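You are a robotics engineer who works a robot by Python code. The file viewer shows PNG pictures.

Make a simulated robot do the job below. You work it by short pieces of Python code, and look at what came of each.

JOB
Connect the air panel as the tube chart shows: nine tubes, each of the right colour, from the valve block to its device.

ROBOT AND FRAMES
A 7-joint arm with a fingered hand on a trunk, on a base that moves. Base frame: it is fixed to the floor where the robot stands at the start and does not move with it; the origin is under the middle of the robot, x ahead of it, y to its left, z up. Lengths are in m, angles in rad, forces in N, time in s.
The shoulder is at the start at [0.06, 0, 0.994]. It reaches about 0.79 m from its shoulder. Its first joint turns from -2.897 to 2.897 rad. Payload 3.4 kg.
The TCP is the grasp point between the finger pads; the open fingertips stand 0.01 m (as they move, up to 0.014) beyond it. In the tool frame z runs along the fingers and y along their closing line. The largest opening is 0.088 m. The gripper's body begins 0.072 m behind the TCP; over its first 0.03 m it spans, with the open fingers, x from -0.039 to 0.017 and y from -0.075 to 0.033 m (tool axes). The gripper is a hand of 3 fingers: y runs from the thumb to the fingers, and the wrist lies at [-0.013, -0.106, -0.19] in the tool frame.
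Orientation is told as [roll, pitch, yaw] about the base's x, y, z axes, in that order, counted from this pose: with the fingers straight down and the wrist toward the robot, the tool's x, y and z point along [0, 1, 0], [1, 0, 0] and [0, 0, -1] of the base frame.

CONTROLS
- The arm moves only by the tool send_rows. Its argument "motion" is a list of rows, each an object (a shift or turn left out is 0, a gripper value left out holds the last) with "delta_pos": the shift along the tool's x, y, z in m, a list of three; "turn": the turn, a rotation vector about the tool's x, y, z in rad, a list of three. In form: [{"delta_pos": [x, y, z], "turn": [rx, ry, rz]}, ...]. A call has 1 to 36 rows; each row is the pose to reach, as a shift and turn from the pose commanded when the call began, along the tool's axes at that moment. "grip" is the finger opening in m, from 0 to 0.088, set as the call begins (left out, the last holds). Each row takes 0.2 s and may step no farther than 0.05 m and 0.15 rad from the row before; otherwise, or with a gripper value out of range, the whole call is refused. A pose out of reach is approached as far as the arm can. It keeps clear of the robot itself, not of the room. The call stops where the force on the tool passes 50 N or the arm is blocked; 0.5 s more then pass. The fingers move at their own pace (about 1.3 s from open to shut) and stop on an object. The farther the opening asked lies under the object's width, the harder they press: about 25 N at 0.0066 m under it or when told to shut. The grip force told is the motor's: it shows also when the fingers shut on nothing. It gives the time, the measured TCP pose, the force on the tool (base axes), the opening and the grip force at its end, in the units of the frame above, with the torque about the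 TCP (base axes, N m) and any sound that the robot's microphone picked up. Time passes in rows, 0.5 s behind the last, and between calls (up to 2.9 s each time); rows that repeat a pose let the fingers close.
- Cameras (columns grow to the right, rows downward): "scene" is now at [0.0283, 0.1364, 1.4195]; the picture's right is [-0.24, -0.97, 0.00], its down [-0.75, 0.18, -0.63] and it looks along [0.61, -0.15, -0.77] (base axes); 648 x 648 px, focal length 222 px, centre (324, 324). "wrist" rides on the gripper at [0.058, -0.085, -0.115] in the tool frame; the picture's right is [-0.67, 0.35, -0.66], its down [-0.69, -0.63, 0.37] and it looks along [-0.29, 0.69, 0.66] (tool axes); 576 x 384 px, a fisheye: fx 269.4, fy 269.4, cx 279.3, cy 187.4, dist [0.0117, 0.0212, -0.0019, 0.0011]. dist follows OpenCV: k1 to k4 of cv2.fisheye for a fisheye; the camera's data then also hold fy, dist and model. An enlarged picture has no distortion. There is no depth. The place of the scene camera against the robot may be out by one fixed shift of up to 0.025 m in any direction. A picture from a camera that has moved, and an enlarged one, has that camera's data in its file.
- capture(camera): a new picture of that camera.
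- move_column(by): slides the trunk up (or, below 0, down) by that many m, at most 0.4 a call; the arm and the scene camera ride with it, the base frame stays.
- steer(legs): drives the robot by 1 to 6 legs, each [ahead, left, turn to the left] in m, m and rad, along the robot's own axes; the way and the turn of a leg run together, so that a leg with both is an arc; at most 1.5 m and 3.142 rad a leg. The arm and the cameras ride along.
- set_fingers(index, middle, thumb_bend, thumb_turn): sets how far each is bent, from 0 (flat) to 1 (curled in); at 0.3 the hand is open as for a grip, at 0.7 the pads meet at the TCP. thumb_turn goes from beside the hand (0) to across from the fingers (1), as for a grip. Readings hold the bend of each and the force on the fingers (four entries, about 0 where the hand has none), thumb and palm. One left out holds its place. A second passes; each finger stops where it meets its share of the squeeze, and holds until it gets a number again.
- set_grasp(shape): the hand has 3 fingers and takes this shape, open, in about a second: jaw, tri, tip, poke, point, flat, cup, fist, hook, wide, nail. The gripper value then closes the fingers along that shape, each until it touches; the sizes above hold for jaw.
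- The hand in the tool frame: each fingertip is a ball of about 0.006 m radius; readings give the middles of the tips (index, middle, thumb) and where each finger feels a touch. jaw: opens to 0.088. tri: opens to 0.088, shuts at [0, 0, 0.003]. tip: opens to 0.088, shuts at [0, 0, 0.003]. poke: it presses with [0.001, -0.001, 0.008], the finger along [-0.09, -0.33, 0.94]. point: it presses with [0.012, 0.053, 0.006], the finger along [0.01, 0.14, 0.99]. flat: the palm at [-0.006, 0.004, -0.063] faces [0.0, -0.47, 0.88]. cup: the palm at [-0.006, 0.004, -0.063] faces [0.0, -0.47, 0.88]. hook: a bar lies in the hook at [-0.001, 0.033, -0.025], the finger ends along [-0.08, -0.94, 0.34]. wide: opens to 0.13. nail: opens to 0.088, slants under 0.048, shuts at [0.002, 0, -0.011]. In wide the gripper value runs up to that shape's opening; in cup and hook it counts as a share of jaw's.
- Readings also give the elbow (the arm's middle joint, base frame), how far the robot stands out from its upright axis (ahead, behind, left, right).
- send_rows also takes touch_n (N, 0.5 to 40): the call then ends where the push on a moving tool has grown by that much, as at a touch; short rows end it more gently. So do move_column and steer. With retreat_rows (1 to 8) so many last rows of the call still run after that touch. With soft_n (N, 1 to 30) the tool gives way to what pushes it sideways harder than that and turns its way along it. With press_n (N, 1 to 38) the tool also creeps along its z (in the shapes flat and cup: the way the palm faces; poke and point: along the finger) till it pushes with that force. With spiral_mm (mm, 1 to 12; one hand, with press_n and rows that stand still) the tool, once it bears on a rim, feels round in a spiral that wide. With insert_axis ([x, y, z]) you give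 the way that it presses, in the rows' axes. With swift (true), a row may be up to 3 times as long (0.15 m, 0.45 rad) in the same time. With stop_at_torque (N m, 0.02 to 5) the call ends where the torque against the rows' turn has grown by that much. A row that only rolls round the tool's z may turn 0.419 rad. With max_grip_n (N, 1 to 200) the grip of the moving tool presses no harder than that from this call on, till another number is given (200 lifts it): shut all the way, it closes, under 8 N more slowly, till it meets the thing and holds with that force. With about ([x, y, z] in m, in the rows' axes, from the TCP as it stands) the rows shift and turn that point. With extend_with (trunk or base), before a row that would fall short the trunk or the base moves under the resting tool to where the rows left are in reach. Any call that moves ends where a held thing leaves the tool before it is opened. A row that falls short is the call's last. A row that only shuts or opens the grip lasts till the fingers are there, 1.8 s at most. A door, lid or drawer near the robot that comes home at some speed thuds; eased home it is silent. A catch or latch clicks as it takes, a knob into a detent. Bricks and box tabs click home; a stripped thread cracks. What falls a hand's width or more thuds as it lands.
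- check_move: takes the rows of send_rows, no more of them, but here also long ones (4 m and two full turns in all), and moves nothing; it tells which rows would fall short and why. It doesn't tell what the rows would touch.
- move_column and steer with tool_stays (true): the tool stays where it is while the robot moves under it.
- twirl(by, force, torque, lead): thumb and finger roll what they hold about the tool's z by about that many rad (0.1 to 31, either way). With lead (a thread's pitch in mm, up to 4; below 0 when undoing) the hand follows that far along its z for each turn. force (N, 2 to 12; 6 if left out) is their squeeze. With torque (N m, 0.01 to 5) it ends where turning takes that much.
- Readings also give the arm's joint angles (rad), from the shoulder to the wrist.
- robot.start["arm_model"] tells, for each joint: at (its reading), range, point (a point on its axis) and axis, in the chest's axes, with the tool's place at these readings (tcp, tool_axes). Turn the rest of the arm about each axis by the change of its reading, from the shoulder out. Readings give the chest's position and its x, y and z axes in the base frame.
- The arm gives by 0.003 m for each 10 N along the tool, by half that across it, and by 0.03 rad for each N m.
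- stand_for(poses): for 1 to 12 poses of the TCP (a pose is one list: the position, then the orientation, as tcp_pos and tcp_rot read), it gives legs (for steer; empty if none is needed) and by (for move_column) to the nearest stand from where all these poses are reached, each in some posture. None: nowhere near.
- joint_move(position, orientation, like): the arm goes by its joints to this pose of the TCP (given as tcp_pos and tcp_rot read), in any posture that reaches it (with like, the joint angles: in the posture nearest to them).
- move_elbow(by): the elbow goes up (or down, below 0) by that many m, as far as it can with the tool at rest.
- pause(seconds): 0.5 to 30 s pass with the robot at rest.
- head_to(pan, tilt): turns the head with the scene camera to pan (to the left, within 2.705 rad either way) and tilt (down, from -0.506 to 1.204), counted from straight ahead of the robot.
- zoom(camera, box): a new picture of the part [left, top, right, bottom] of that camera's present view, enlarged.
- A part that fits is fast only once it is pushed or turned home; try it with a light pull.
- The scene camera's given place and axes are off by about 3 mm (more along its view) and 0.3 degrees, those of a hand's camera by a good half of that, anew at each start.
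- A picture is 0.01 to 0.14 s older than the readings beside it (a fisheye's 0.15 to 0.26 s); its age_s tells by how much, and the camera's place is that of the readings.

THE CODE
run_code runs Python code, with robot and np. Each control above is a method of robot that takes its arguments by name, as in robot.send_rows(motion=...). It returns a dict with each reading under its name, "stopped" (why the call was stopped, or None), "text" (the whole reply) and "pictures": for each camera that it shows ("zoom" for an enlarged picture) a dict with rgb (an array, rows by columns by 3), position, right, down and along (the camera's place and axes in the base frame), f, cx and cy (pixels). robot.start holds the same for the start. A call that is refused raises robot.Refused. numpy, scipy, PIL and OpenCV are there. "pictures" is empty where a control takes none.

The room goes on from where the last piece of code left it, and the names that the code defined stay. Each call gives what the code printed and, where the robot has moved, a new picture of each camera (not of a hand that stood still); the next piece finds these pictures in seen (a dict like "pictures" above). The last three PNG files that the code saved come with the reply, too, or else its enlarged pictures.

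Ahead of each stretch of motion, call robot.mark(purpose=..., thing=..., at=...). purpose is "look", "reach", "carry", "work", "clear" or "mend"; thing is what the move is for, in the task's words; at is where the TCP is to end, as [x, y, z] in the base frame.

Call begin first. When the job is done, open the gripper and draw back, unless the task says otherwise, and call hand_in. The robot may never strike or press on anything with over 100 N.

Request:
begin()

```text
The code runs in /workdir/runs/start0.
time: 0.0
tcp_pos: [0.2782, -0.2712, 1.0919]
tcp_rot: [0.0, 0.0, -0.001]
contact_force: [-0.3, 0.4, -1.2]
wrist_torque: [0.0, 0.02, -0.03]
gripper_width: 0.0877
grasp_force: 0.1
shape: jaw
bend: [0.3, 0.3, 0.3, 0.97]
finger forces: [0.0, 0.0, 0.0, 0.1, 0.0, 0.0]
fingertips: [[0.0049, 0.049, 0.0017], [-0.0088, 0.05, 0.0028], [0.0008, -0.0498, 0.0014]]
joint angles: [0.888, -0.157, -0.267, 1.749, 0.565, 1.302, -1.244]
elbow: [0.0449, 0.002, 1.2586]
trunk travel left (down, up): [-0.467, 0.123]
robot x, y, heading: [0.0019, 0.0013, 0.0]
stands out: [0.342, 0.245, 0.239, 0.329]
chest position: [-0.0008, 0.0003, 0.9941]
chest axes: [[1.0, 0.0, 0.0008], [0.0, 1.0, -0.0002], [-0.0008, 0.0002, 1.0]]
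head pan, tilt: [-0.241, 0.887]
at 0 s; pictures: scene, wrist
```

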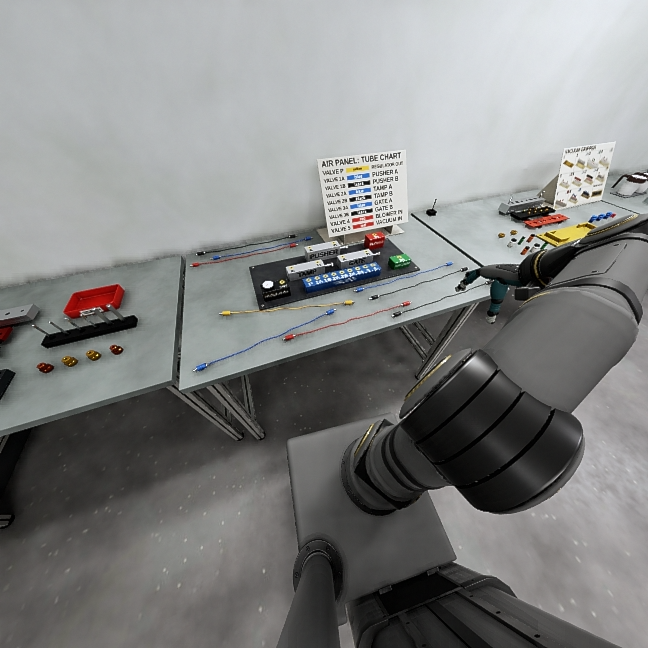

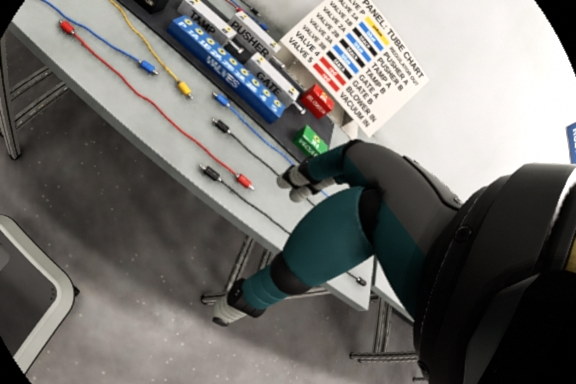

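```python
print(robot.start.keys())
print(robot.start['arm_model'])
for k,v in robot.start['pictures'].items(): print(k,{a:b for a,b in v.items() if a!='rgb'})
z1=robot.zoom(camera='scene',box=[310,140,418,248])
z2=robot.zoom(camera='scene',box=[245,190,425,370])
z3=robot.zoom(camera='scene',box=[170,130,500,460])
print(z1.keys()); print(z1['text'])
print({a:b for a,b in z1['pictures']['zoom'].items() if a!='rgb'}, z1['pictures']['zoom']['rgb'].shape)
```

```text
dict_keys(['stopped', 'text', 'time', 'tcp_pos', 'tcp_rot', 'contact_force', 'wrist_torque', 'gripper_width', 'grasp_force', 'shape', 'bend', 'finger forces', 'fingertips', 'joint angles', 'elbow', 'trunk travel left (down, up)', 'robot x, y, heading', 'stands out', 'chest position', 'chest axes', 'head pan, tilt', 'pictures', 'arm_model'])
{'at': [0.88925, -0.15673, -0.26704, 1.74882, 0.56566, 1.30167, -1.24494], 'range': [[-2.86234, 2.86234], [-1.46608, 2.05949], [-2.56563, 2.56563], [0.03491, 2.56563], [-2.86234, 2.86234], [-2.00713, 2.00713], [-3.00197, 3.00197]], 'point': [[0.0606, -0.0002, -0.1532], [0.0608, -0.0002, 0.0003], [0.0531, 0.0093, 0.0775], [0.0489, 0.0003, 0.2627], [0.0884, -0.0919, 0.2942], [0.1742, -0.2848, 0.2884], [0.2163, -0.2848, 0.2325]], 'axis': [[-0.0008, 0.0002, -1.0], [0.7766, 0.63, -0.0005], [-0.0976, 0.1211, 0.9878], [0.9133, 0.4052, 0.0406], [0.4064, -0.9133, -0.0272], [0.7571, 0.32, 0.5696], [0.6011, 0.0002, -0.7992]], 'slides': [False, False, False, False, False, False, False], 'tcp': [0.28, -0.2721, 0.0985], 'tool_axes': [[0.0, 1.0, 0.0003], [1.0, 0.0, -0.0009], [-0.0009, 0.0003, -1.0]]}
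scene {'position': array([0.0283, 0.1364, 1.4195]), 'right': array([-0.2378, -0.9713,  0.    ]), 'down': array([-0.7523,  0.1841, -0.6326]), 'along': array([ 0.6144, -0.1504, -0.7745]), 'f': 222.1, 'cx': 324.0, 'cy': 324.0, 'age_s': 0.09}
wrist {'position': array([ 0.1942, -0.2142,  1.207 ]), 'right': array([ 0.3476, -0.6699,  0.6561]), 'down': array([-0.6294, -0.6854, -0.3663]), 'along': array([ 0.6951, -0.2856, -0.6598]), 'f': 269.4, 'cx': 279.3, 'cy': 187.4, 'fy': 269.4, 'dist': array([ 0.0117,  0.0212, -0.0019,  0.0011]), 'model': 'fisheye', 'age_s': 0.226}
dict_keys(['stopped', 'text', '6.00 times; it has an f, cx and cy of its own', 'pictures'])
6.00 times; it has an f, cx and cy of its own
{'position': array([0.0283, 0.1364, 1.4195]), 'right': array([-0.2378, -0.9713,  0.    ]), 'down': array([-0.7523,  0.1841, -0.6326]), 'along': array([ 0.6144, -0.1504, -0.7745]), 'f': 1332.5, 'cx': 84.0, 'cy': 1104.0, 'age_s': 0.09} (648, 648, 3)
at 0 s; pictures: 002_zoom.png, 003_zoom.png, 004_zoom.png
```

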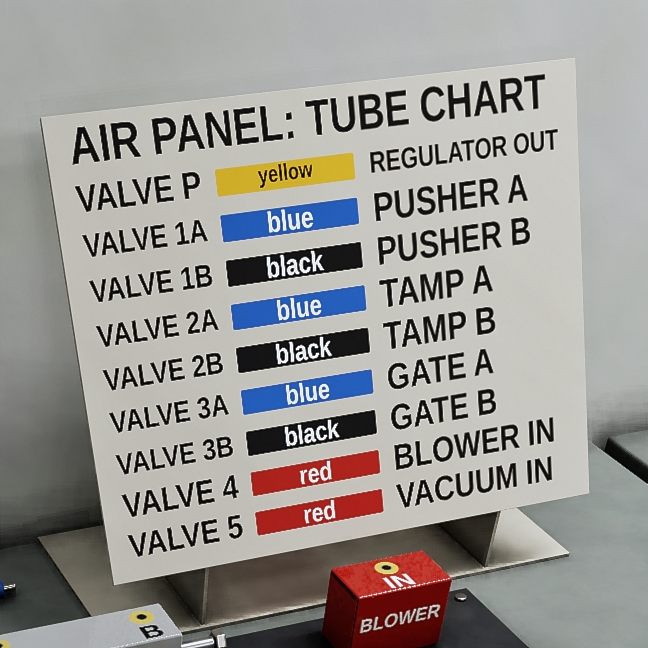

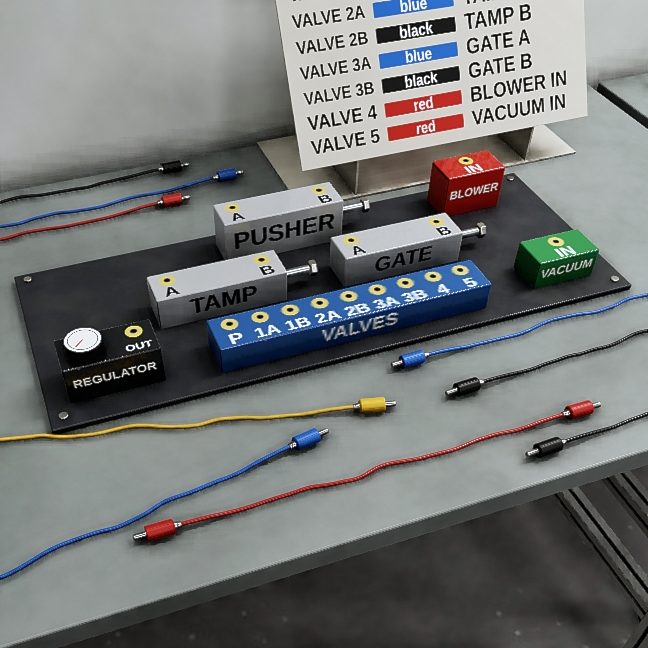

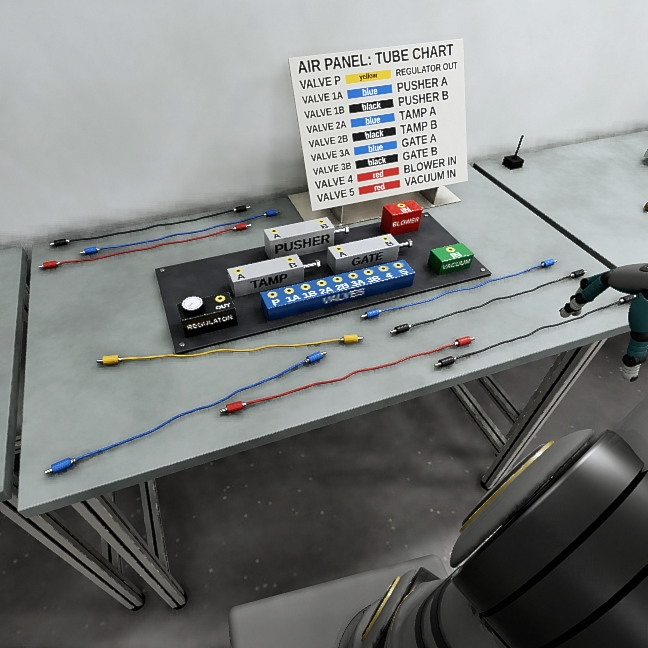

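```python
import pickle, os
from PIL import Image
import cv2
def Z(cam,box,name=None):
    r=robot.zoom(camera=cam,box=[int(round(b)) for b in box]); p=r['pictures']['zoom']
    return p
s0=robot.start['pictures']['scene']; w0=robot.start['pictures']['wrist']
za=Z('scene',[290,230,398,338])
zb=Z('scene',[180,280,288,388])
zc=Z('wrist',[140,0,340,200])
print({a:b for a,b in zc.items() if a!='rgb'},zc['rgb'].shape)
print(os.listdir('.'))
```

```text
{'position': array([ 0.1942, -0.2142,  1.207 ]), 'right': array([ 0.3476, -0.6699,  0.6561]), 'down': array([-0.6294, -0.6854, -0.3663]), 'along': array([ 0.6951, -0.2856, -0.6598]), 'f': 596.3, 'cx': 409.5, 'cy': 545.3, 'age_s': 0.226} (576, 576, 3)
['now.json', '.link', '.new', '.mark', '.shown', 'printed.txt', 'pics']
at 0 s; pictures: 005_zoom.png, 006_zoom.png, 007_zoom.png
```

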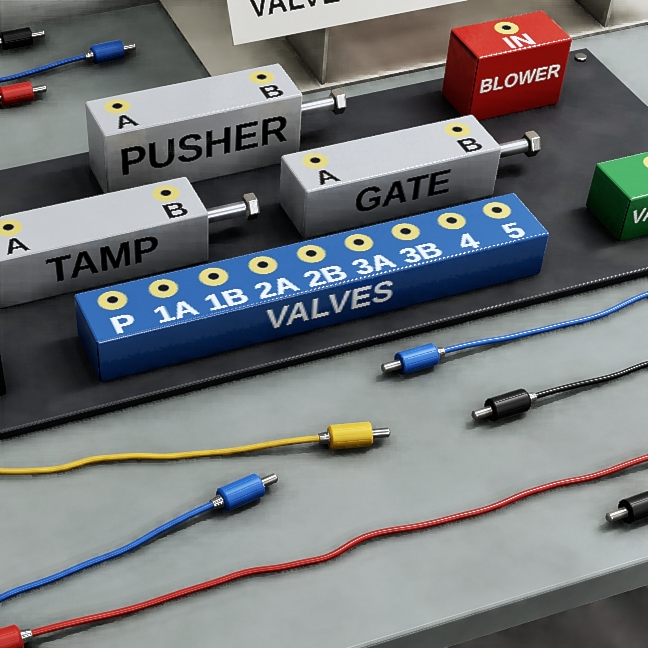

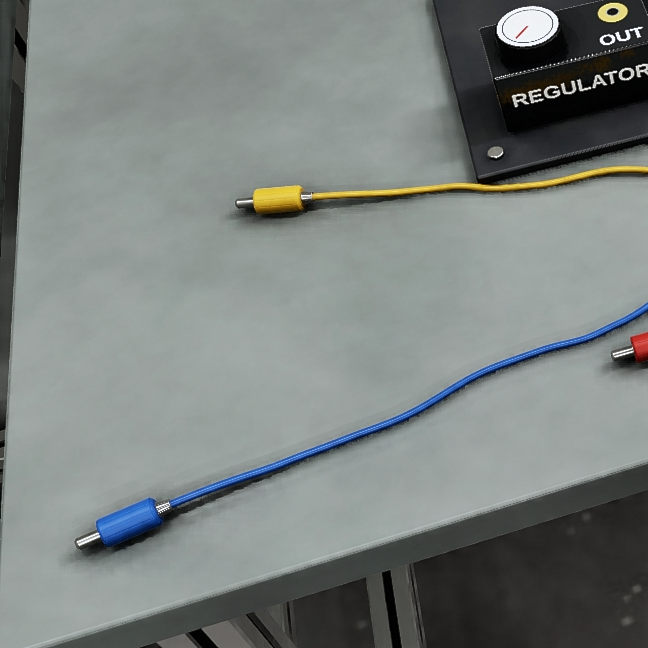

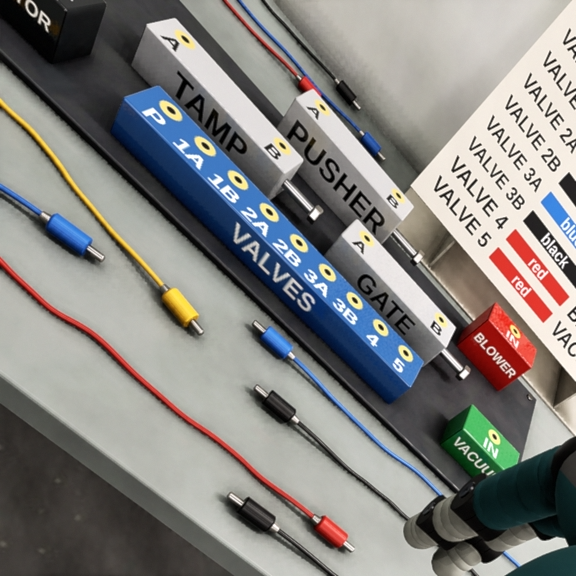

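```python
from scipy.spatial.transform import Rotation as Rot
from scipy import ndimage as ndi, optimize as opt
np.set_printoptions(precision=4,suppress=True,linewidth=160)
def camR(p):
    M=np.array([p['right'],p['down'],p['along']],float).T
    U,S,Vt=np.linalg.svd(M); return U@Vt
def ray(p,uv):
    u,v=uv
    if p.get('model')=='fisheye':
        pt=cv2.fisheye.undistortPoints(np.array([[[u,v]]],float),np.array([[p['f'],0,p['cx']],[0,p['fy'],p['cy']],[0,0,1]]),np.array(p['dist']))[0,0]
        d=np.array([pt[0],pt[1],1])
    else: d=np.array([(u-p['cx'])/p['f'],(v-p['cy'])/p['f'],1])
    d=camR(p)@d; return np.array(p['position'],float),d/np.linalg.norm(d)
def proj(p,X):
    X=np.atleast_2d(X); c=(X-p['position'])@camR(p)
    if p.get('model')=='fisheye':
        r=np.hypot(c[:,0],c[:,1]); th=np.arctan2(r,c[:,2]); k=p['dist']
        td=th*(1+k[0]*th**2+k[1]*th**4+k[2]*th**6+k[3]*th**8)
        o=np.c_[p['f']*td*c[:,0]/r+p['cx'],p['fy']*td*c[:,1]/r+p['cy']]
    else: o=np.c_[p['f']*c[:,0]/c[:,2]+p['cx'],p['f']*c[:,1]/c[:,2]+p['cy']]
    return o if len(o)>1 else o[0]
def onz(p,uv,z):
    o,d=ray(p,uv); return o+d*(z-o[2])/d[2]
def tri(rs):
    A=np.zeros((3,3));b=np.zeros(3)
    for o,d in rs:
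        M=np.eye(3)-np.outer(d,d);A+=M;b+=M@o
    X=np.linalg.solve(A,b)
    return X,[np.linalg.norm(np.cross(X-o,d)) for o,d in rs]
sa={'P':(113,300),'1A':(164,288),'1B':(214,276),'2A':(263,265),'2B':(311,253),'3A':(359,242),'3B':(406,231),'4':(452,220),'5':(497,209),'tA':(9,227),'tB':(166,193),'pA':(118,106),'pB':(262,77),'gA':(316,160),'gB':(457,129),'bl':(507,28)}
wa={'P':(170,110),'1A':(204,146),'1B':(237,180),'2A':(269,212),'2B':(299,243),'3A':(327,273),'3B':(354,301),'4':(380,328),'5':(405,353),'tA':(185,39),'tB':(283,146),'pA':(322,105),'pB':(395,194),'gA':(367,238),'gB':(439,319),'bl':(514,331)}
for k in sa: print(k,*tri([ray(za,sa[k]),ray(zc,wa[k])]))
for n,a,b in [('yel',(351,435),(181,306)),('blue',(240,490),(69,235)),('blue2',(418,358),(277,341)),('blk',(510,404),(279,406))]:
    print(n,*tri([ray(za,a),ray(zc,b)]))
```

```text
P [0.7005 0.0314 0.8703] [np.float64(0.008233380009325605), np.float64(0.008233380009325608)]
1A [ 0.705  -0.0033  0.8695] [np.float64(0.008007962240166146), np.float64(0.008007962240166158)]
1B [ 0.71   -0.038   0.8688] [np.float64(0.008028395176098052), np.float64(0.00802839517609812)]
2A [ 0.7149 -0.0729  0.8682] [np.float64(0.008622853775605347), np.float64(0.008622853775605267)]
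2B [ 0.7205 -0.1079  0.8672] [np.float64(0.008527144997835318), np.float64(0.008527144997835277)]
3A [ 0.7248 -0.1432  0.8664] [np.float64(0.008298330989691826), np.float64(0.008298330989691783)]
3B [ 0.7286 -0.1781  0.8663] [np.float64(0.00826611083995182), np.float64(0.008266110839951855)]
4 [ 0.7332 -0.2133  0.8658] [np.float64(0.008215729611232849), np.float64(0.00821572961123275)]
5 [ 0.7369 -0.2479  0.8664] [np.float64(0.00834090151100338), np.float64(0.008340901511003215)]
tA [0.7835 0.085  0.8775] [np.float64(0.009074953452860626), np.float64(0.009074953452860725)]
tB [ 0.7991 -0.0269  0.8755] [np.float64(0.009571395651781427), np.float64(0.009571395651781524)]
pA [ 0.8826 -0.0115  0.8951] [np.float64(0.010195258666566299), np.float64(0.010195258666566405)]
pB [ 0.8938 -0.1217  0.8939] [np.float64(0.008607973390113056), np.float64(0.00860797339011304)]
gA [ 0.8108 -0.1391  0.876 ] [np.float64(0.009421210046948379), np.float64(0.009421210046948656)]
gB [ 0.8227 -0.2501  0.8754] [np.float64(0.008543824812828471), np.float64(0.008543824812828256)]
bl [ 0.9191 -0.3261  0.8926] [np.float64(0.00967119440566455), np.float64(0.00967119440566471)]
yel [ 0.5837 -0.0938  0.8312] [np.float64(0.007570342564699408), np.float64(0.007570342564699701)]
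blue [ 0.553  -0.0138  0.8313] [np.float64(0.005845045529936303), np.float64(0.005845045529936332)]
blue2 [ 0.6416 -0.1593  0.8315] [np.float64(0.008247155227776326), np.float64(0.008247155227776162)]
blk [ 0.5877 -0.2021  0.8287] [np.float64(0.007061577673659468), np.float64(0.007061577673659414)]
at 0 s; pictures: none, as the robot has not moved
```

```python
zh=Z('scene',[440,235,548,343])
zw=Z('wrist',[170,110,400,340])
R0=np.array([[0,1,0],[1,0,0],[0,0,-1]],float).T
def toolR(rpy): return Rot.from_euler('xyz',rpy).as_matrix()@R0
def rpy_of(R): return Rot.from_matrix(R@R0.T).as_euler('xyz')
st=robot.start
T=np.array(st['tcp_pos']);R=toolR(st['tcp_rot'])
tips=T+np.array(st['fingertips'])@R.T
print(proj(zh,tips)); print(proj(zw,tips)); print(proj(zw,T), proj(w0,T))
zk=Z('scene',[180,205,324,349])
```

```text
[[158.3611 291.8816]
 [187.0289 286.7676]
 [358.9189 481.4299]]
[[285.5054 168.9985]
 [311.3642 196.8079]
 [140.9334 474.1932]]
[241.0157 291.4911] [264.9181 237.5232]
at 0 s; pictures: 008_zoom.png, 009_zoom.png, 010_zoom.png
```

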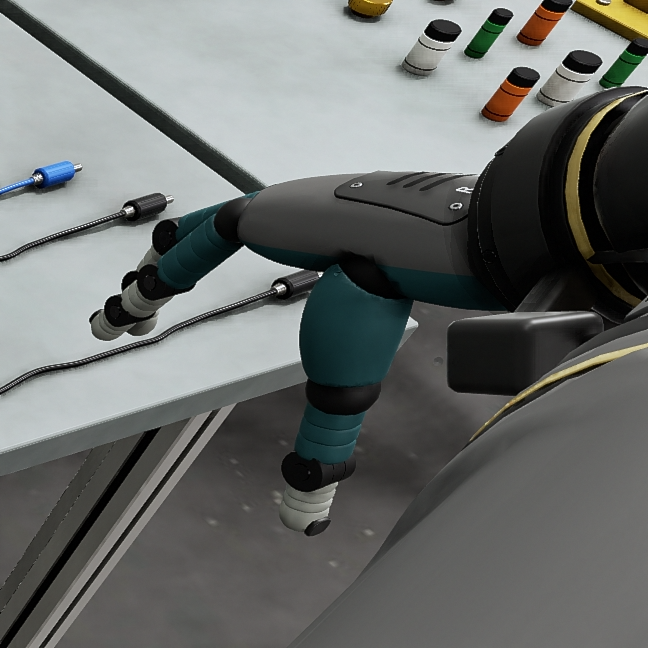

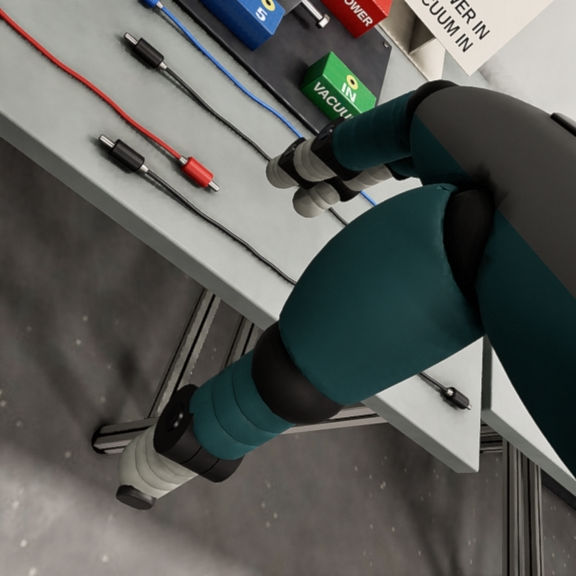

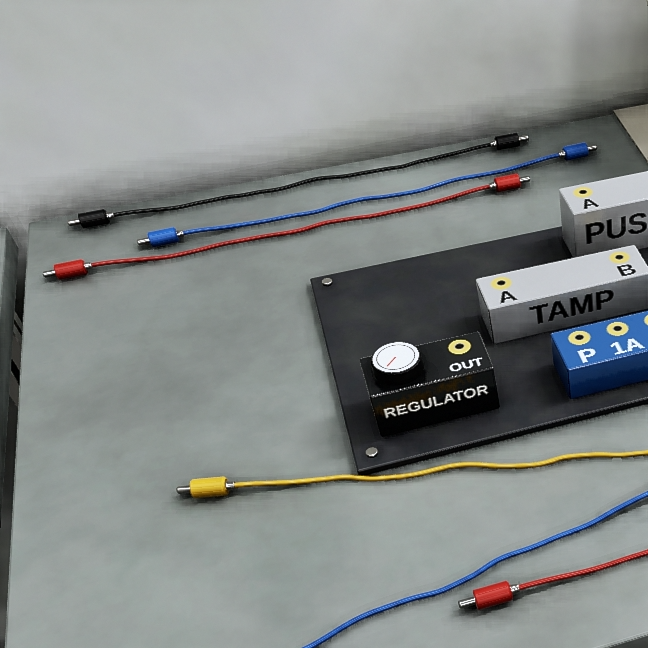

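```python
def ring_center(p,uv,rad=22):
    im=p['rgb'].astype(float); u,v=int(round(uv[0])),int(round(uv[1]))
    x0,y0=max(u-rad,0),max(v-rad,0)
    sub=im[y0:v+rad+1,x0:u+rad+1]
    m=((sub[...,0]+sub[...,1])/2-sub[...,2]>35)&(sub[...,1]>0.72*sub[...,0])&(sub[...,0]>110)&(sub[...,0]>0.85*sub[...,1])
    m=ndi.binary_closing(m,iterations=1)
    m=ndi.binary_fill_holes(m)
    l,n=ndi.label(m)
    if n==0: return np.array(uv,float),None
    cs=ndi.center_of_mass(m,l,range(1,n+1)); sz=ndi.sum(m,l,range(1,n+1))
    i=int(np.argmin([np.hypot(c[1]+x0-u,c[0]+y0-v)+(1000 if s<25 else 0) for c,s in zip(cs,sz)]))
    cn=max(cv2.findContours((l==i+1).astype(np.uint8),cv2.RETR_EXTERNAL,cv2.CHAIN_APPROX_NONE)[0],key=len)
    h=cv2.convexHull(cn); mm=np.zeros(m.shape,np.uint8); cv2.fillConvexPoly(mm,h,1)
    c=ndi.center_of_mass(mm)
    e=cv2.fitEllipse(cn) if len(cn)>=5 else None
    return np.array([c[1]+x0,c[0]+y0])+0.5,e
SA={k:ring_center(za,v)[0] for k,v in sa.items() if k!='tA'}
WA={k:ring_center(zc,v,16)[0] for k,v in wa.items() if k!='tA'}
for k in SA: print(k,SA[k],WA[k])
def adj(p,s,r):
    q=dict(p); Rr=Rot.from_rotvec(r).as_matrix()
    q['position']=np.array(p['position'])+s
    for a in('right','down','along'): q[a]=Rr@np.array(p[a])
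    return q
VK=['P','1A','1B','2A','2B','3A','3B','4','5']
tipobs=np.array([[108,323],[140,318],[303,511]])
def res(x):
    s,r,s2,r2=x[:3],x[3:6],x[6:9],x[9:12]
    o=list(r/0.004)+list(s2/0.0015)+list(r2/0.0025)+list(s/0.02)
    o+=list(((proj(adj(zh,s,r),tips)-tipobs)/3).ravel())
    P={}
    for k in SA:
        X,e=tri([ray(adj(za,s,r),SA[k]),ray(adj(zc,s2,r2),WA[k])]);P[k]=X
        o+=list((proj(adj(za,s,r),X)-SA[k])/0.7)
    zz=np.array([P[k][2] for k in VK]); o+=list((zz-zz.mean())/0.0007)
    res.P=P
    return np.array(o)
f=opt.least_squares(res,np.zeros(12),x_scale=0.01); print(f.x,f.cost); res(f.x)
print(np.sqrt(np.diag(np.linalg.inv(f.jac.T@f.jac))))
for k,v in res.P.items(): print(k,v)
cal0=f.x.copy()
for n,a,b in [('yel',(351,435),(181,306)),('blue',(240,490),(69,235)),('blue2',(418,358),(277,341)),('blk',(510,404),(279,406))]:
    print(n,*tri([ray(adj(za,cal0[:3],cal0[3:6]),a),ray(adj(zc,cal0[6:9],cal0[9:]),b)]))
```

```text
P [112.5635 300.4788] [170.6435 110.5217]
1A [163.5451 288.5   ] [205.0833 146.0741]
1B [213.7101 276.6862] [237.9604 180.0297]
2A [263.0983 265.2809] [269.2292 212.375 ]
2B [311.4827 253.9306] [299.0543 243.3743]
3A [359.0382 242.8059] [327.4752 272.8168]
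3B [405.897  231.8121] [354.6623 300.7532]
4 [451.9045 221.2055] [380.7786 327.6286]
5 [497.0595 210.4421] [405.5758 353.447 ]
tB [165.9593 193.2645] [282.4412 146.1096]
pA [117.3482 106.5231] [322.3333 107.6806]
pB [261.7904  77.4265] [398.3182 195.814 ]
gA [315.275  160.7188] [366.7092 238.768 ]
gB [457.466 129.932] [441.061  320.0691]
bl [506.5127  28.0466] [514.927  331.8483]
[-0.0005 -0.0151  0.0115  0.0026 -0.0043 -0.001  -0.001  -0.0002 -0.0004 -0.0003  0.0019 -0.    ] 2.797457260839383
[0.0035 0.0047 0.0045 0.0028 0.0029 0.0031 0.0012 0.0014 0.0013 0.0021 0.0021 0.0023]
P [0.6872 0.0207 0.8861]
1A [ 0.6909 -0.0132  0.8861]
1B [ 0.6946 -0.0472  0.8861]
2A [ 0.6981 -0.0811  0.8861]
2B [ 0.702  -0.115   0.8859]
3A [ 0.7056 -0.1488  0.8859]
3B [ 0.7088 -0.1825  0.8863]
4 [ 0.7123 -0.2163  0.8864]
5 [ 0.716  -0.25    0.8863]
tB [ 0.7824 -0.0357  0.8917]
pA [ 0.8716 -0.0209  0.9062]
pB [ 0.8829 -0.1305  0.9065]
gA [ 0.794  -0.1451  0.8917]
gB [ 0.8054 -0.2546  0.8919]
bl [ 0.9052 -0.3297  0.9059]
yel [ 0.5667 -0.1013  0.8543] [np.float64(0.0003966233013224499), np.float64(0.00039662330132234194)]
blue [ 0.539  -0.0243  0.8524] [np.float64(0.0008948856006944952), np.float64(0.0008948856006946693)]
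blue2 [ 0.6217 -0.1639  0.8551] [np.float64(0.00037125888979043644), np.float64(0.00037125888979025224)]
blk [ 0.5664 -0.2042  0.8558] [np.float64(0.0001823319432805808), np.float64(0.00018233194328061756)]
at 0 s; pictures: none, as the robot has not moved
```

```python
def S(p): return adj(p,cal0[:3],cal0[3:6])
zr=Z('scene',[385,235,493,343]); 
zk2=Z('scene',[185,205,293,313]); zk3=Z('scene',[245,205,353,313])
ZP=0.8545
for n,p,uvs in [('yelL',zb,[(236,203),(254,201),(302,197),(314,196)]),('bluL',zb,[(76,545),(100,533),(158,512),(171,505)]),
  ('yelR',za,[(389,432),(372,433),(330,436),(319,437)]),('bluR',za,[(276,478),(261,484),(220,498),(212,503)]),
  ('blu2L',za,[(382,367),(398,363),(438,353),(446,351)]),('blk1L',za,[(473,415),(490,410),(528,398),(537,395)])]:
    X=np.array([onz(S(p),uv,ZP) for uv in uvs]); print(n,X[:,:2].ravel(),np.linalg.norm(np.diff(X,axis=0),axis=1))
p=S(z3['pictures']['zoom'])
for n,uv in [('FL',(18,511)),('BL',(23,250)),('front mid',(400,393)),('BR',(472,163))]: print(n,onz(p,uv,0.846))
for n,uv in [('pFL',(174,350)),('pBL',(155,270)),('pFR',(492,273)),('pBR',(425,211))]: print(n,onz(p,uv,0.852))
for n,uv in dict(bk3L=(59,242),bk3R=(241,209),bl3L=(90,250),bl3R=(270,213),rd2L=(49,265),rd2R=(241,227),yL=(108,360),yR=(350,339),b1L=(61,466),b1R=(315,357),r1L=(233,408),r1R=(463,341),b2L=(372,314),b2R=(547,264),k1L=(402,328),k1R=(576,273),k2L=(447,361),k2R=(626,299)).items(): print(n,onz(p,uv,ZP))
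```

```text
yelL [0.6221 0.3545 0.6212 0.3444 0.6177 0.3172 0.6168 0.3104] [0.0102 0.0274 0.0069]
bluL [0.4108 0.4174 0.4148 0.407  0.42   0.3808 0.4225 0.375 ] [0.0112 0.0267 0.0064]
yelR [ 0.5628 -0.1243  0.5645 -0.114   0.5682 -0.0884  0.569  -0.0817] [0.0105 0.0258 0.0068]
bluR [ 0.5425 -0.0471  0.54   -0.0372  0.535  -0.011   0.5324 -0.0055] [0.0102 0.0266 0.0061]
blu2L [ 0.6193 -0.1389  0.6204 -0.15    0.6232 -0.1781  0.6238 -0.1838] [0.0112 0.0282 0.0057]
blk1L [ 0.5643 -0.1793  0.5659 -0.1911  0.5702 -0.218   0.5713 -0.2245] [0.0119 0.0273 0.0066]
FL [0.363  0.4504 0.846 ]
BL [1.0331 0.5424 0.846 ]
front mid [ 0.4298 -0.146   0.846 ]
BR [ 1.1809 -0.6737  0.846 ]
pFL [0.6186 0.2198 0.852 ]
pBL [0.8722 0.2464 0.852 ]
pFR [ 0.6844 -0.4585  0.852 ]
pBR [ 0.9556 -0.4236  0.852 ]
bk3L [1.0322 0.4598 0.8545]
bk3R [1.0746 0.0263 0.8545]
bl3L [0.9811 0.3876 0.8545]
bl3R [ 1.0377 -0.0413  0.8545]
rd2L [0.9438 0.4717 0.8545]
rd2R [0.9919 0.039  0.8545]
yL [0.6196 0.3353 0.8545]
yR [ 0.5654 -0.0999  0.8545]
b1L [0.4168 0.3951 0.8545]
b1R [ 0.5372 -0.0252  0.8545]
r1L [0.4606 0.1334 0.8545]
r1R [ 0.5099 -0.3008  0.8545]
b2L [ 0.6206 -0.1627  0.8545]
b2R [ 0.6813 -0.5887  0.8545]
k1L [ 0.5695 -0.2046  0.8545]
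k1R [ 0.6379 -0.63    0.8545]
k2L [ 0.4712 -0.2501  0.8545]
k2R [ 0.5389 -0.6743  0.8545]
at 0 s; pictures: 011_zoom.png, 012_zoom.png, 013_zoom.png
```

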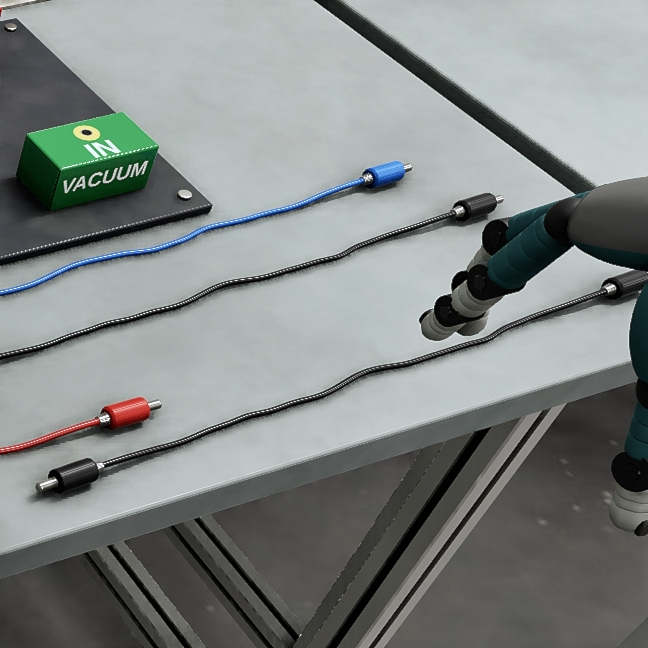

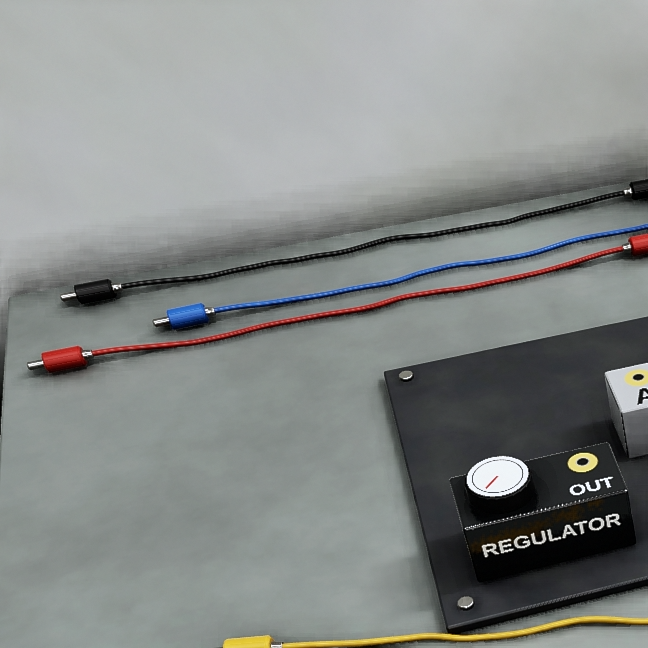

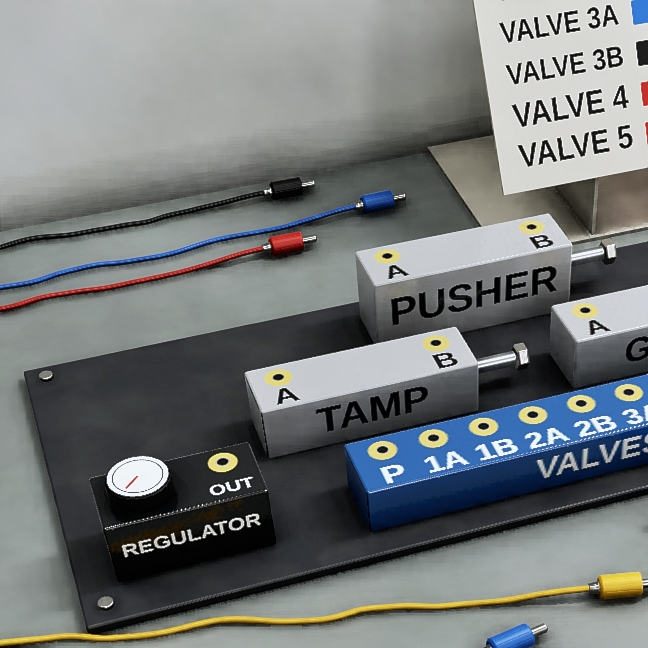

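```python
AM=robot.start['arm_model']
Q0=np.array(AM['at']);QR=np.array(AM['range']);PT=np.array(AM['point']);AX=np.array(AM['axis']);AX/=np.linalg.norm(AX,axis=1)[:,None]
TA=np.array(AM['tool_axes']).T; TP=np.array(AM['tcp'])
def rotm(a,t):
    K=np.array([[0,-a[2],a[1]],[a[2],0,-a[0]],[-a[1],a[0],0]]);return np.eye(3)+np.sin(t)*K+(1-np.cos(t))*K@K
def fk(q,full=False):
    R=np.eye(3);t=np.zeros(3);pts=[];axs=[]
    for i in range(7):
        p=R@PT[i]+t;a=R@AX[i];pts.append(p);axs.append(a)
        Ri=rotm(a,q[i]-Q0[i]);R=Ri@R;t=Ri@(t-p)+p
    if full: return R@TP+t,R@TA,np.array(pts),np.array(axs)
    return R@TP+t,R@TA
print(fk(st['joint angles']), fk(np.zeros(7),True))
for z in (0.70,0.74,0.78,0.8):
    print(z,[onz(S(s0),uv,z)[:2] for uv in [(288,439),(392,412),(456,560),(318,558),(385,470)]])
print(onz(w0,(76,292),0.25),onz(w0,(5,216),0.25),onz(w0,(76,292),0.15),onz(w0,(5,216),0.15))
zz=Z('scene',[150,330,480,648])
```

```text
(array([ 0.2802, -0.2717,  0.0985]), array([[-0.0008,  1.    , -0.0015],
       [ 1.    ,  0.0008,  0.0008],
       [ 0.0008, -0.0015, -1.    ]])) (array([0.091 , 0.0123, 0.7867]), array([[ 0.    , -0.7982,  0.6025],
       [ 1.    , -0.0001, -0.0002],
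       [ 0.0002,  0.6025,  0.7982]]), array([[ 0.0606, -0.0002, -0.1532],
       [ 0.0607, -0.0002,  0.0003],
       [ 0.0607, -0.0002,  0.0785],
       [ 0.0952, -0.0002,  0.2607],
       [ 0.061 , -0.0002,  0.3601],
       [ 0.0612, -0.0003,  0.5713],
       [ 0.0612, -0.0003,  0.6413]]), array([[-0.0008,  0.0002, -1.    ],
       [-0.    ,  1.    ,  0.0002],
       [ 0.0007, -0.0002,  1.    ],
       [ 0.    ,  1.    ,  0.0002],
       [ 0.0008, -0.0002,  1.    ],
       [ 0.0001,  1.    ,  0.0002],
       [ 0.0008, -0.0002,  1.    ]]))
0.7 [array([0.206 , 0.1909]), array([ 0.2044, -0.1443]), array([-0.1339, -0.145 ]), array([-0.0561,  0.1586]), array([ 0.0643, -0.0587])]
0.74 [array([0.1962, 0.1871]), array([ 0.1947, -0.1298]), array([-0.125 , -0.1304]), array([-0.0515,  0.1566]), array([ 0.0623, -0.0488])]
0.78 [array([0.1865, 0.1833]), array([ 0.185 , -0.1153]), array([-0.1162, -0.1159]), array([-0.0469,  0.1545]), array([ 0.0603, -0.039 ])]
0.8 [array([0.1816, 0.1814]), array([ 0.1802, -0.108 ]), array([-0.1117, -0.1086]), array([-0.0446,  0.1535]), array([ 0.0593, -0.0341])]
[ 0.2183 -0.198   0.25  ] [0.2306 0.1348 0.25  ] [ 0.2208 -0.1963  0.15  ] [0.2344 0.1712 0.15  ]
at 0 s; pictures: 014_zoom.png
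```

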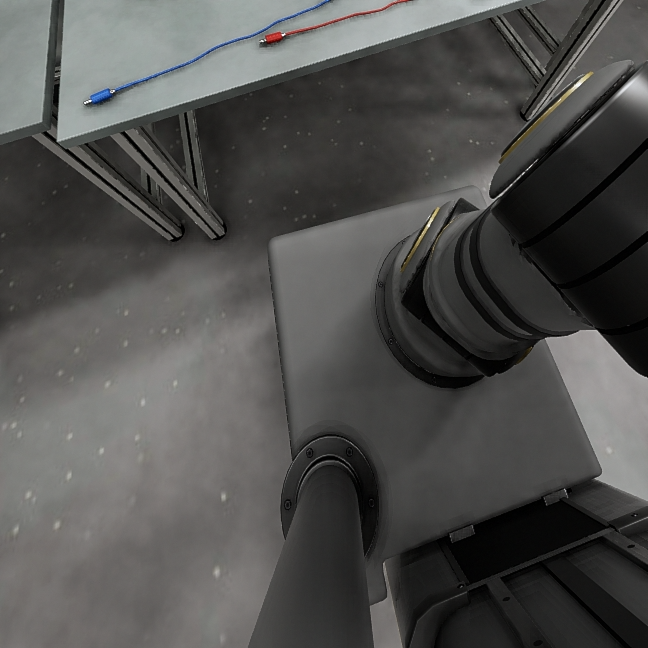

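```python
zq=Z('scene',[320,400,470,550])
zl=Z('scene',[150,350,300,500])
zm=Z('wrist',[150,180,420,384])
```

```text
at 0 s; pictures: 015_zoom.png, 016_zoom.png, 017_zoom.png
```

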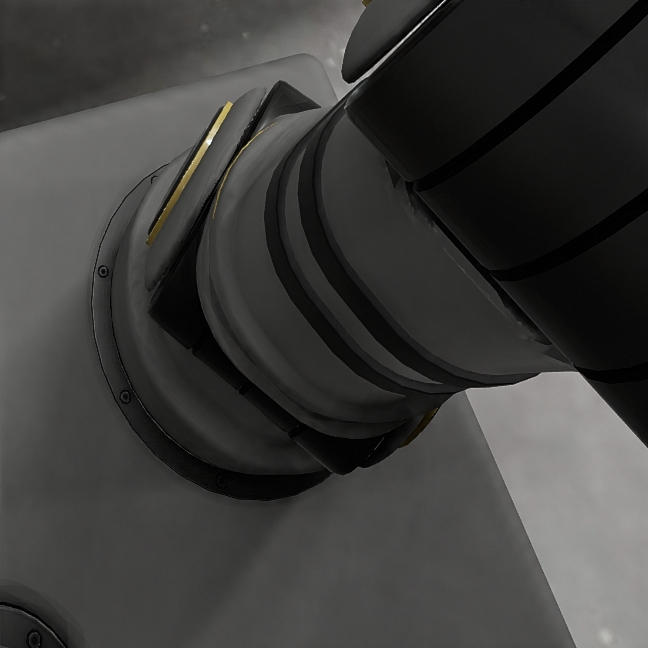

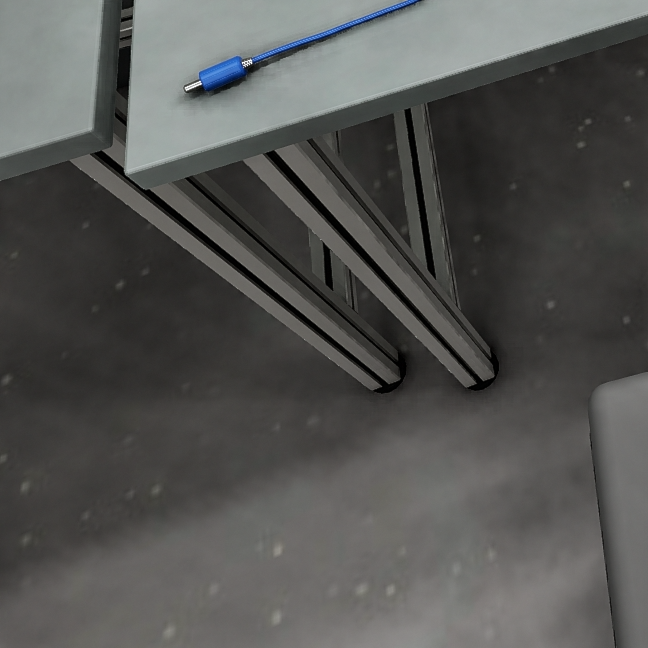

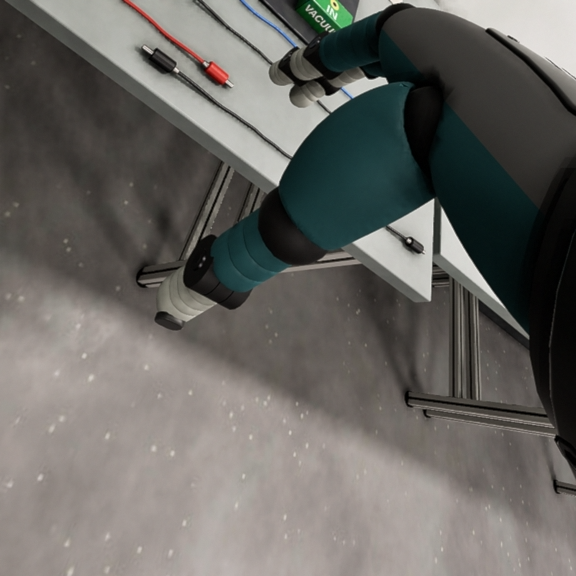

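```python
pts=[(155,173),(118,207),(98,250),(92,300),(100,360),(120,415),(150,455),(190,484),(240,499),(290,497),(325,480)]
for z in (0.6,0.64,0.68,0.72,0.76):
    X=np.array([onz(S(zq),uv,z)[:2] for uv in pts]); A=np.c_[2*X,np.ones(len(X))]; c=np.linalg.lstsq(A,(X**2).sum(1),rcond=None)[0]
    print(z,c[:2],np.sqrt(c[2]+c[0]**2+c[1]**2), onz(S(zq),(320,55),z),onz(S(zl),(590,388),z))
print('leg L',onz(S(zl),(480,375),0.0),'leg R',onz(zm,(143,279),0.0), 'corner R',onz(zm,(431,288),0.846))
print('bottom edge', onz(S(zl),(148,188),0.82),onz(S(zl),(130,172),0.846))
TH=np.radians(6.2); U=np.array([np.cos(TH),np.sin(TH),0]);V=np.array([-np.sin(TH),np.cos(TH),0]);UP=np.array([0,0,1.])
for P,roll in [([0.992,0.039,0.8545],-0.7),([1.0377,-0.0413,0.8545],-0.7),([1.0746,0.0263,0.8545],-0.7),([1.0746,0.0263,0.8545],0)]:
    for pitch in (0,-0.3):
        r=robot.stand_for(poses=[P+[roll,pitch,0.108]]); print(P,roll,pitch,r['text'])
```

```text
0.6 [ 0.0717 -0.0481] 0.10373816954023682 [ 0.2243 -0.1869  0.6   ] [0.229  0.2055 0.6   ]
0.64 [ 0.0696 -0.0399] 0.09874448569970029 [ 0.2148 -0.1721  0.64  ] [0.2193 0.2015 0.64  ]
0.68 [ 0.0675 -0.0318] 0.09375080185916397 [ 0.2054 -0.1572  0.68  ] [0.2096 0.1974 0.68  ]
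0.72 [ 0.0653 -0.0236] 0.08875711801862757 [ 0.1959 -0.1424  0.72  ] [0.2    0.1934 0.72  ]
0.76 [ 0.0632 -0.0155] 0.08376343417809115 [ 0.1865 -0.1276  0.76  ] [0.1903 0.1893 0.76  ]
leg L [0.4262 0.4099 0.    ] leg R [ 0.5519 -0.6797  0.    ] corner R [ 0.5119 -0.735   0.846 ]
bottom edge [0.3641 0.4494 0.82  ] [0.3637 0.4481 0.846 ]
[0.992, 0.039, 0.8545] -0.7 0 legs: [[0.375, 0.075, 0.0]]
by: -0.1
[0.992, 0.039, 0.8545] -0.7 -0.3 legs: [[0.375, 0.0, 0.0]]
by: -0.1
[1.0377, -0.0413, 0.8545] -0.7 0 legs: [[0.45, 0.0, 0.0], [0.0, 0.0, 0.262]]
by: -0.1
[1.0377, -0.0413, 0.8545] -0.7 -0.3 legs: [[0.375, 0.0, 0.0]]
by: -0.1
[1.0746, 0.0263, 0.8545] -0.7 0 legs: [[0.45, 0.0, 0.0], [0.0, 0.0, 0.262]]
by: -0.1
[1.0746, 0.0263, 0.8545] -0.7 -0.3 legs: [[0.45, 0.0, 0.0], [0.0, 0.0, 0.262]]
by: -0.1
[1.0746, 0.0263, 0.8545] 0 0 legs: [[0.45, 0.0, 0.0], [0.0, 0.0, 0.262]]
by: -0.1
[1.0746, 0.0263, 0.8545] 0 -0.3 legs: [[0.45, 0.0, 0.0], [0.0, 0.0, 0.262]]
by: -0.1
at 0 s; pictures: scene, wrist
```

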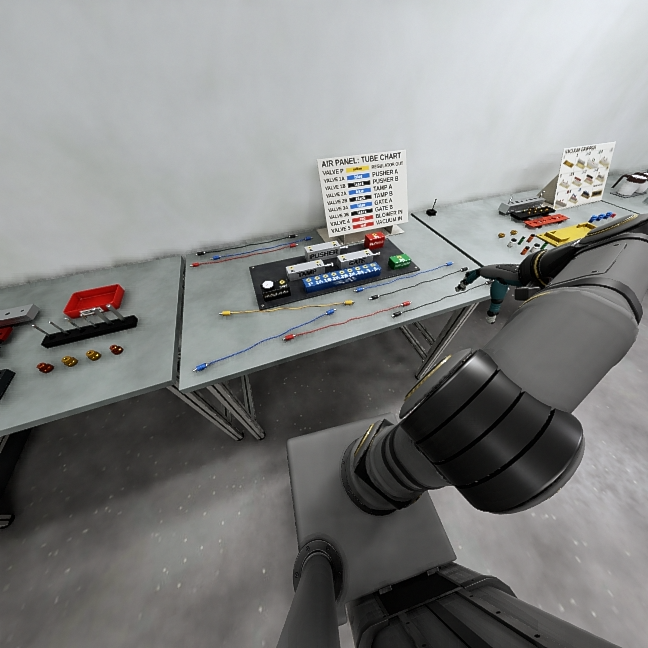

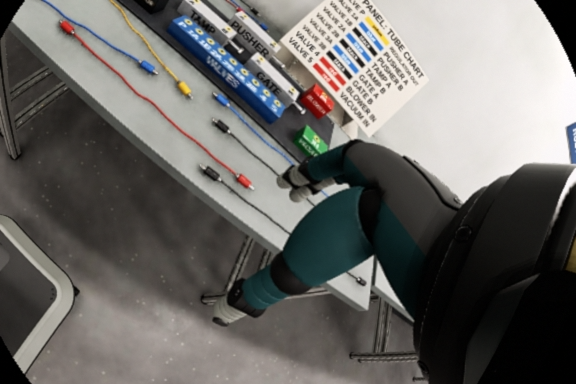

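```python
last=robot.start
def cur():
    return np.array(last['tcp_pos']),toolR(last['tcp_rot'])
CMD=[np.array(st['tcp_pos']),toolR(st['tcp_rot'])]
def row(P,R,P0=None,Rr=None):
    if P0 is None: P0,Rr=CMD
    return {'delta_pos':[float(a) for a in Rr.T@(np.array(P)-P0)],'turn':[float(a) for a in Rot.from_matrix(Rr.T@R).as_rotvec()]}
r=robot.check_move(motion=[row([0.3,-0.25,0.9],toolR([0,0,0])),row([0.2,-0.2,0.75],toolR([1.2,0,0])),row([0.1,0.0,0.75],toolR([1.5,0,0]))]); print(r)
r=robot.check_move(motion=[row([0.3,-0.3,0.95],toolR([0,0,1.5]))]); print(r)
```

```text
{'stopped': None, 'text': "would fall short: row 3 (row 3: the arm would meet the robot's body; short by 0.128 m and 0.175 rad; the last pose is in reach with the trunk moved by 0.05 m; with extend_with the robot looks for a place from which the rows are in reach)\nfingertips at the last pose, as now bent (base frame): [[0.15, 0.002, 0.755], [0.151, 0.002, 0.741], [0.051, 0.0, 0.75]]", 'would fall short': "row 3 (row 3: the arm would meet the robot's body; short by 0.128 m and 0.175 rad; the last pose is in reach with the trunk moved by 0.05 m; with extend_with the robot looks for a place from which the rows are in reach)", 'fingertips at the last pose, as now bent (base frame)': [[0.15, 0.002, 0.755], [0.151, 0.002, 0.741], [0.051, 0.0, 0.75]], 'pictures': {}}
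{'stopped': None, 'text': 'every row is in reach\nfingertips at the last pose, as now bent (base frame): [[0.299, -0.251, 0.948], [0.313, -0.251, 0.947], [0.297, -0.351, 0.949]]', 'every row is in reach': '', 'fingertips at the last pose, as now bent (base frame)': [[0.299, -0.251, 0.948], [0.313, -0.251, 0.947], [0.297, -0.351, 0.949]], 'pictures': {}}
at 0 s; pictures: scene, wrist
```

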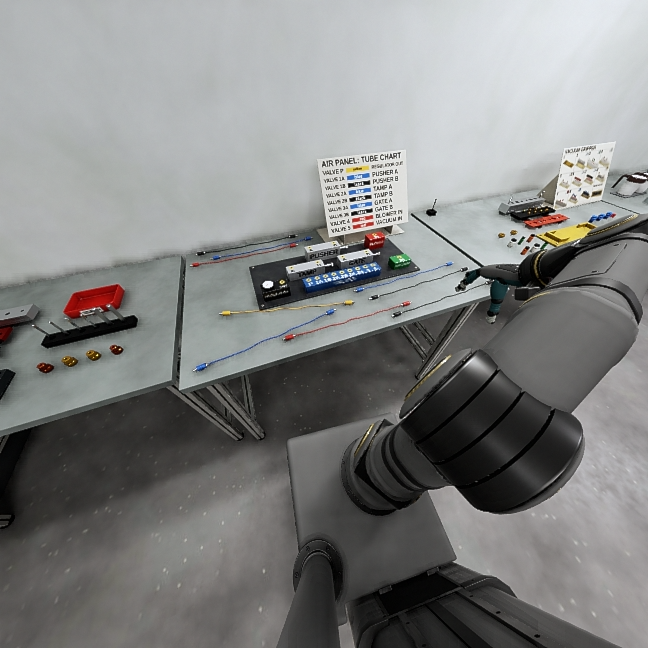

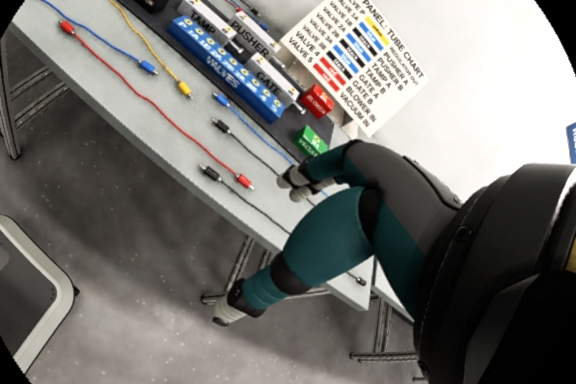

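```python
for x in (0.12,0.0):
  for z in (0.90,0.87,0.85,0.82,0.79,0.77,0.75,0.73,0.70,0.66):
    Rr=toolR([1.57,0,0])
    r=robot.check_move(motion=[row([0.2,-0.3,0.95],toolR([0.8,0,0])),row([x,-0.22,z],Rr),row([x,-0.05,z],Rr)]); print(x,z,r['text'].split('\n')[0][:230])
```

```text
0.12 0.9 would fall short: row 3 (row 3: the arm would meet the robot's body; short by 0.027 m and 0.0 rad; the last pose is in reach with the trunk moved by -0.25 m; with extend_with the robot looks for a place from which the rows are in 
0.12 0.87 would fall short: row 3 (row 3: the arm would meet the robot's body; short by 0.027 m and 0.0 rad; no clear posture reaches the last pose from here; it does with the base 0.071 m ahead and 0.071 to the left; it does with the tool 
0.12 0.85 would fall short: row 3 (row 3: the arm would meet the robot's body; short by 0.064 m and 0.0 rad; the last pose is in reach with the trunk moved by -0.3 m; with extend_with the robot looks for a place from which the rows are in r
0.12 0.82 would fall short: row 3 (row 3: the arm would meet the robot's body; short by 0.067 m and 0.0 rad; the last pose is in reach with the trunk moved by 0.1 m; with extend_with the robot looks for a place from which the rows are in re
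0.12 0.79 would fall short: row 3 (row 3: the arm would meet the robot's body; short by 0.067 m and 0.0 rad; the last pose is in reach with the trunk moved by 0.1 m; with extend_with the robot looks for a place from which the rows are in re
0.12 0.77 would fall short: row 3 (row 3: the arm would meet the robot's body; short by 0.067 m and 0.0 rad; the last pose is in reach with the trunk moved by 0.05 m; with extend_with the robot looks for a place from which the rows are in r
0.12 0.75 would fall short: row 3 (row 3: the arm would meet the robot's body; short by 0.065 m and 0.0 rad; the last pose is in reach with the trunk moved by 0.05 m; with extend_with the robot looks for a place from which the rows are in r
0.12 0.73 every row is in reach
0.12 0.7 every row is in reach
0.12 0.66 every row is in reach
0.0 0.9 would fall short: row 2, 3 (row 2: joint 6 at its end (1 is at the shoulder); short by 0.033 m and 0.105 rad; the last pose is in reach with the trunk moved by -0.2 m; with extend_with the robot looks for a place from which the ro
0.0 0.87 would fall short: row 2, 3 (row 2: the arm would meet the robot's body; short by 0.022 m and 0.07 rad; the last pose is in reach with the trunk moved by -0.25 m; with extend_with the robot looks for a place from which the rows are
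0.0 0.85 would fall short: row 2, 3 (row 2: the arm would meet the robot's body; short by 0.016 m and 0.052 rad; the last pose is in reach with the trunk moved by -0.25 m; with extend_with the robot looks for a place from which the rows ar
0.0 0.82 would fall short: row 3 (row 3: the arm would meet the robot's body; short by 0.067 m and 0.0 rad; the last pose is in reach with the trunk moved by 0.1 m; with extend_with the robot looks for a place from which the rows are in re
0.0 0.79 would fall short: row 3 (row 3: the arm would meet the robot's body; short by 0.067 m and 0.0 rad; the last pose is in reach with the trunk moved by 0.1 m; with extend_with the robot looks for a place from which the rows are in re
0.0 0.77 would fall short: row 3 (row 3: the arm would meet the robot's body; short by 0.067 m and 0.0 rad; the last pose is in reach with the trunk moved by 0.05 m; with extend_with the robot looks for a place from which the rows are in r
0.0 0.75 would fall short: row 3 (row 3: the arm would meet the robot's body; short by 0.065 m and 0.0 rad; the last pose is in reach with the trunk moved by 0.05 m; with extend_with the robot looks for a place from which the rows are in r
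0.0 0.73 would fall short: row 2 (row 2: joint 6 at its end (1 is at the shoulder); short by 0.004 m and 0.017 rad; another posture of the arm reaches the last pose; with extend_with the robot looks for a place from which the rows are in r
0.0 0.7 would fall short: row 2 (row 2: joint 6 at its end (1 is at the shoulder); short by 0.01 m and 0.035 rad; another posture of the arm reaches the last pose; with extend_with the robot looks for a place from which the rows are in re
0.0 0.66 would fall short: row 2 (row 2: joint 6 at its end (1 is at the shoulder); short by 0.022 m and 0.052 rad; another posture of the arm reaches the last pose; with extend_with the robot looks for a place from which the rows are in r
at 0 s; pictures: scene, wrist
```

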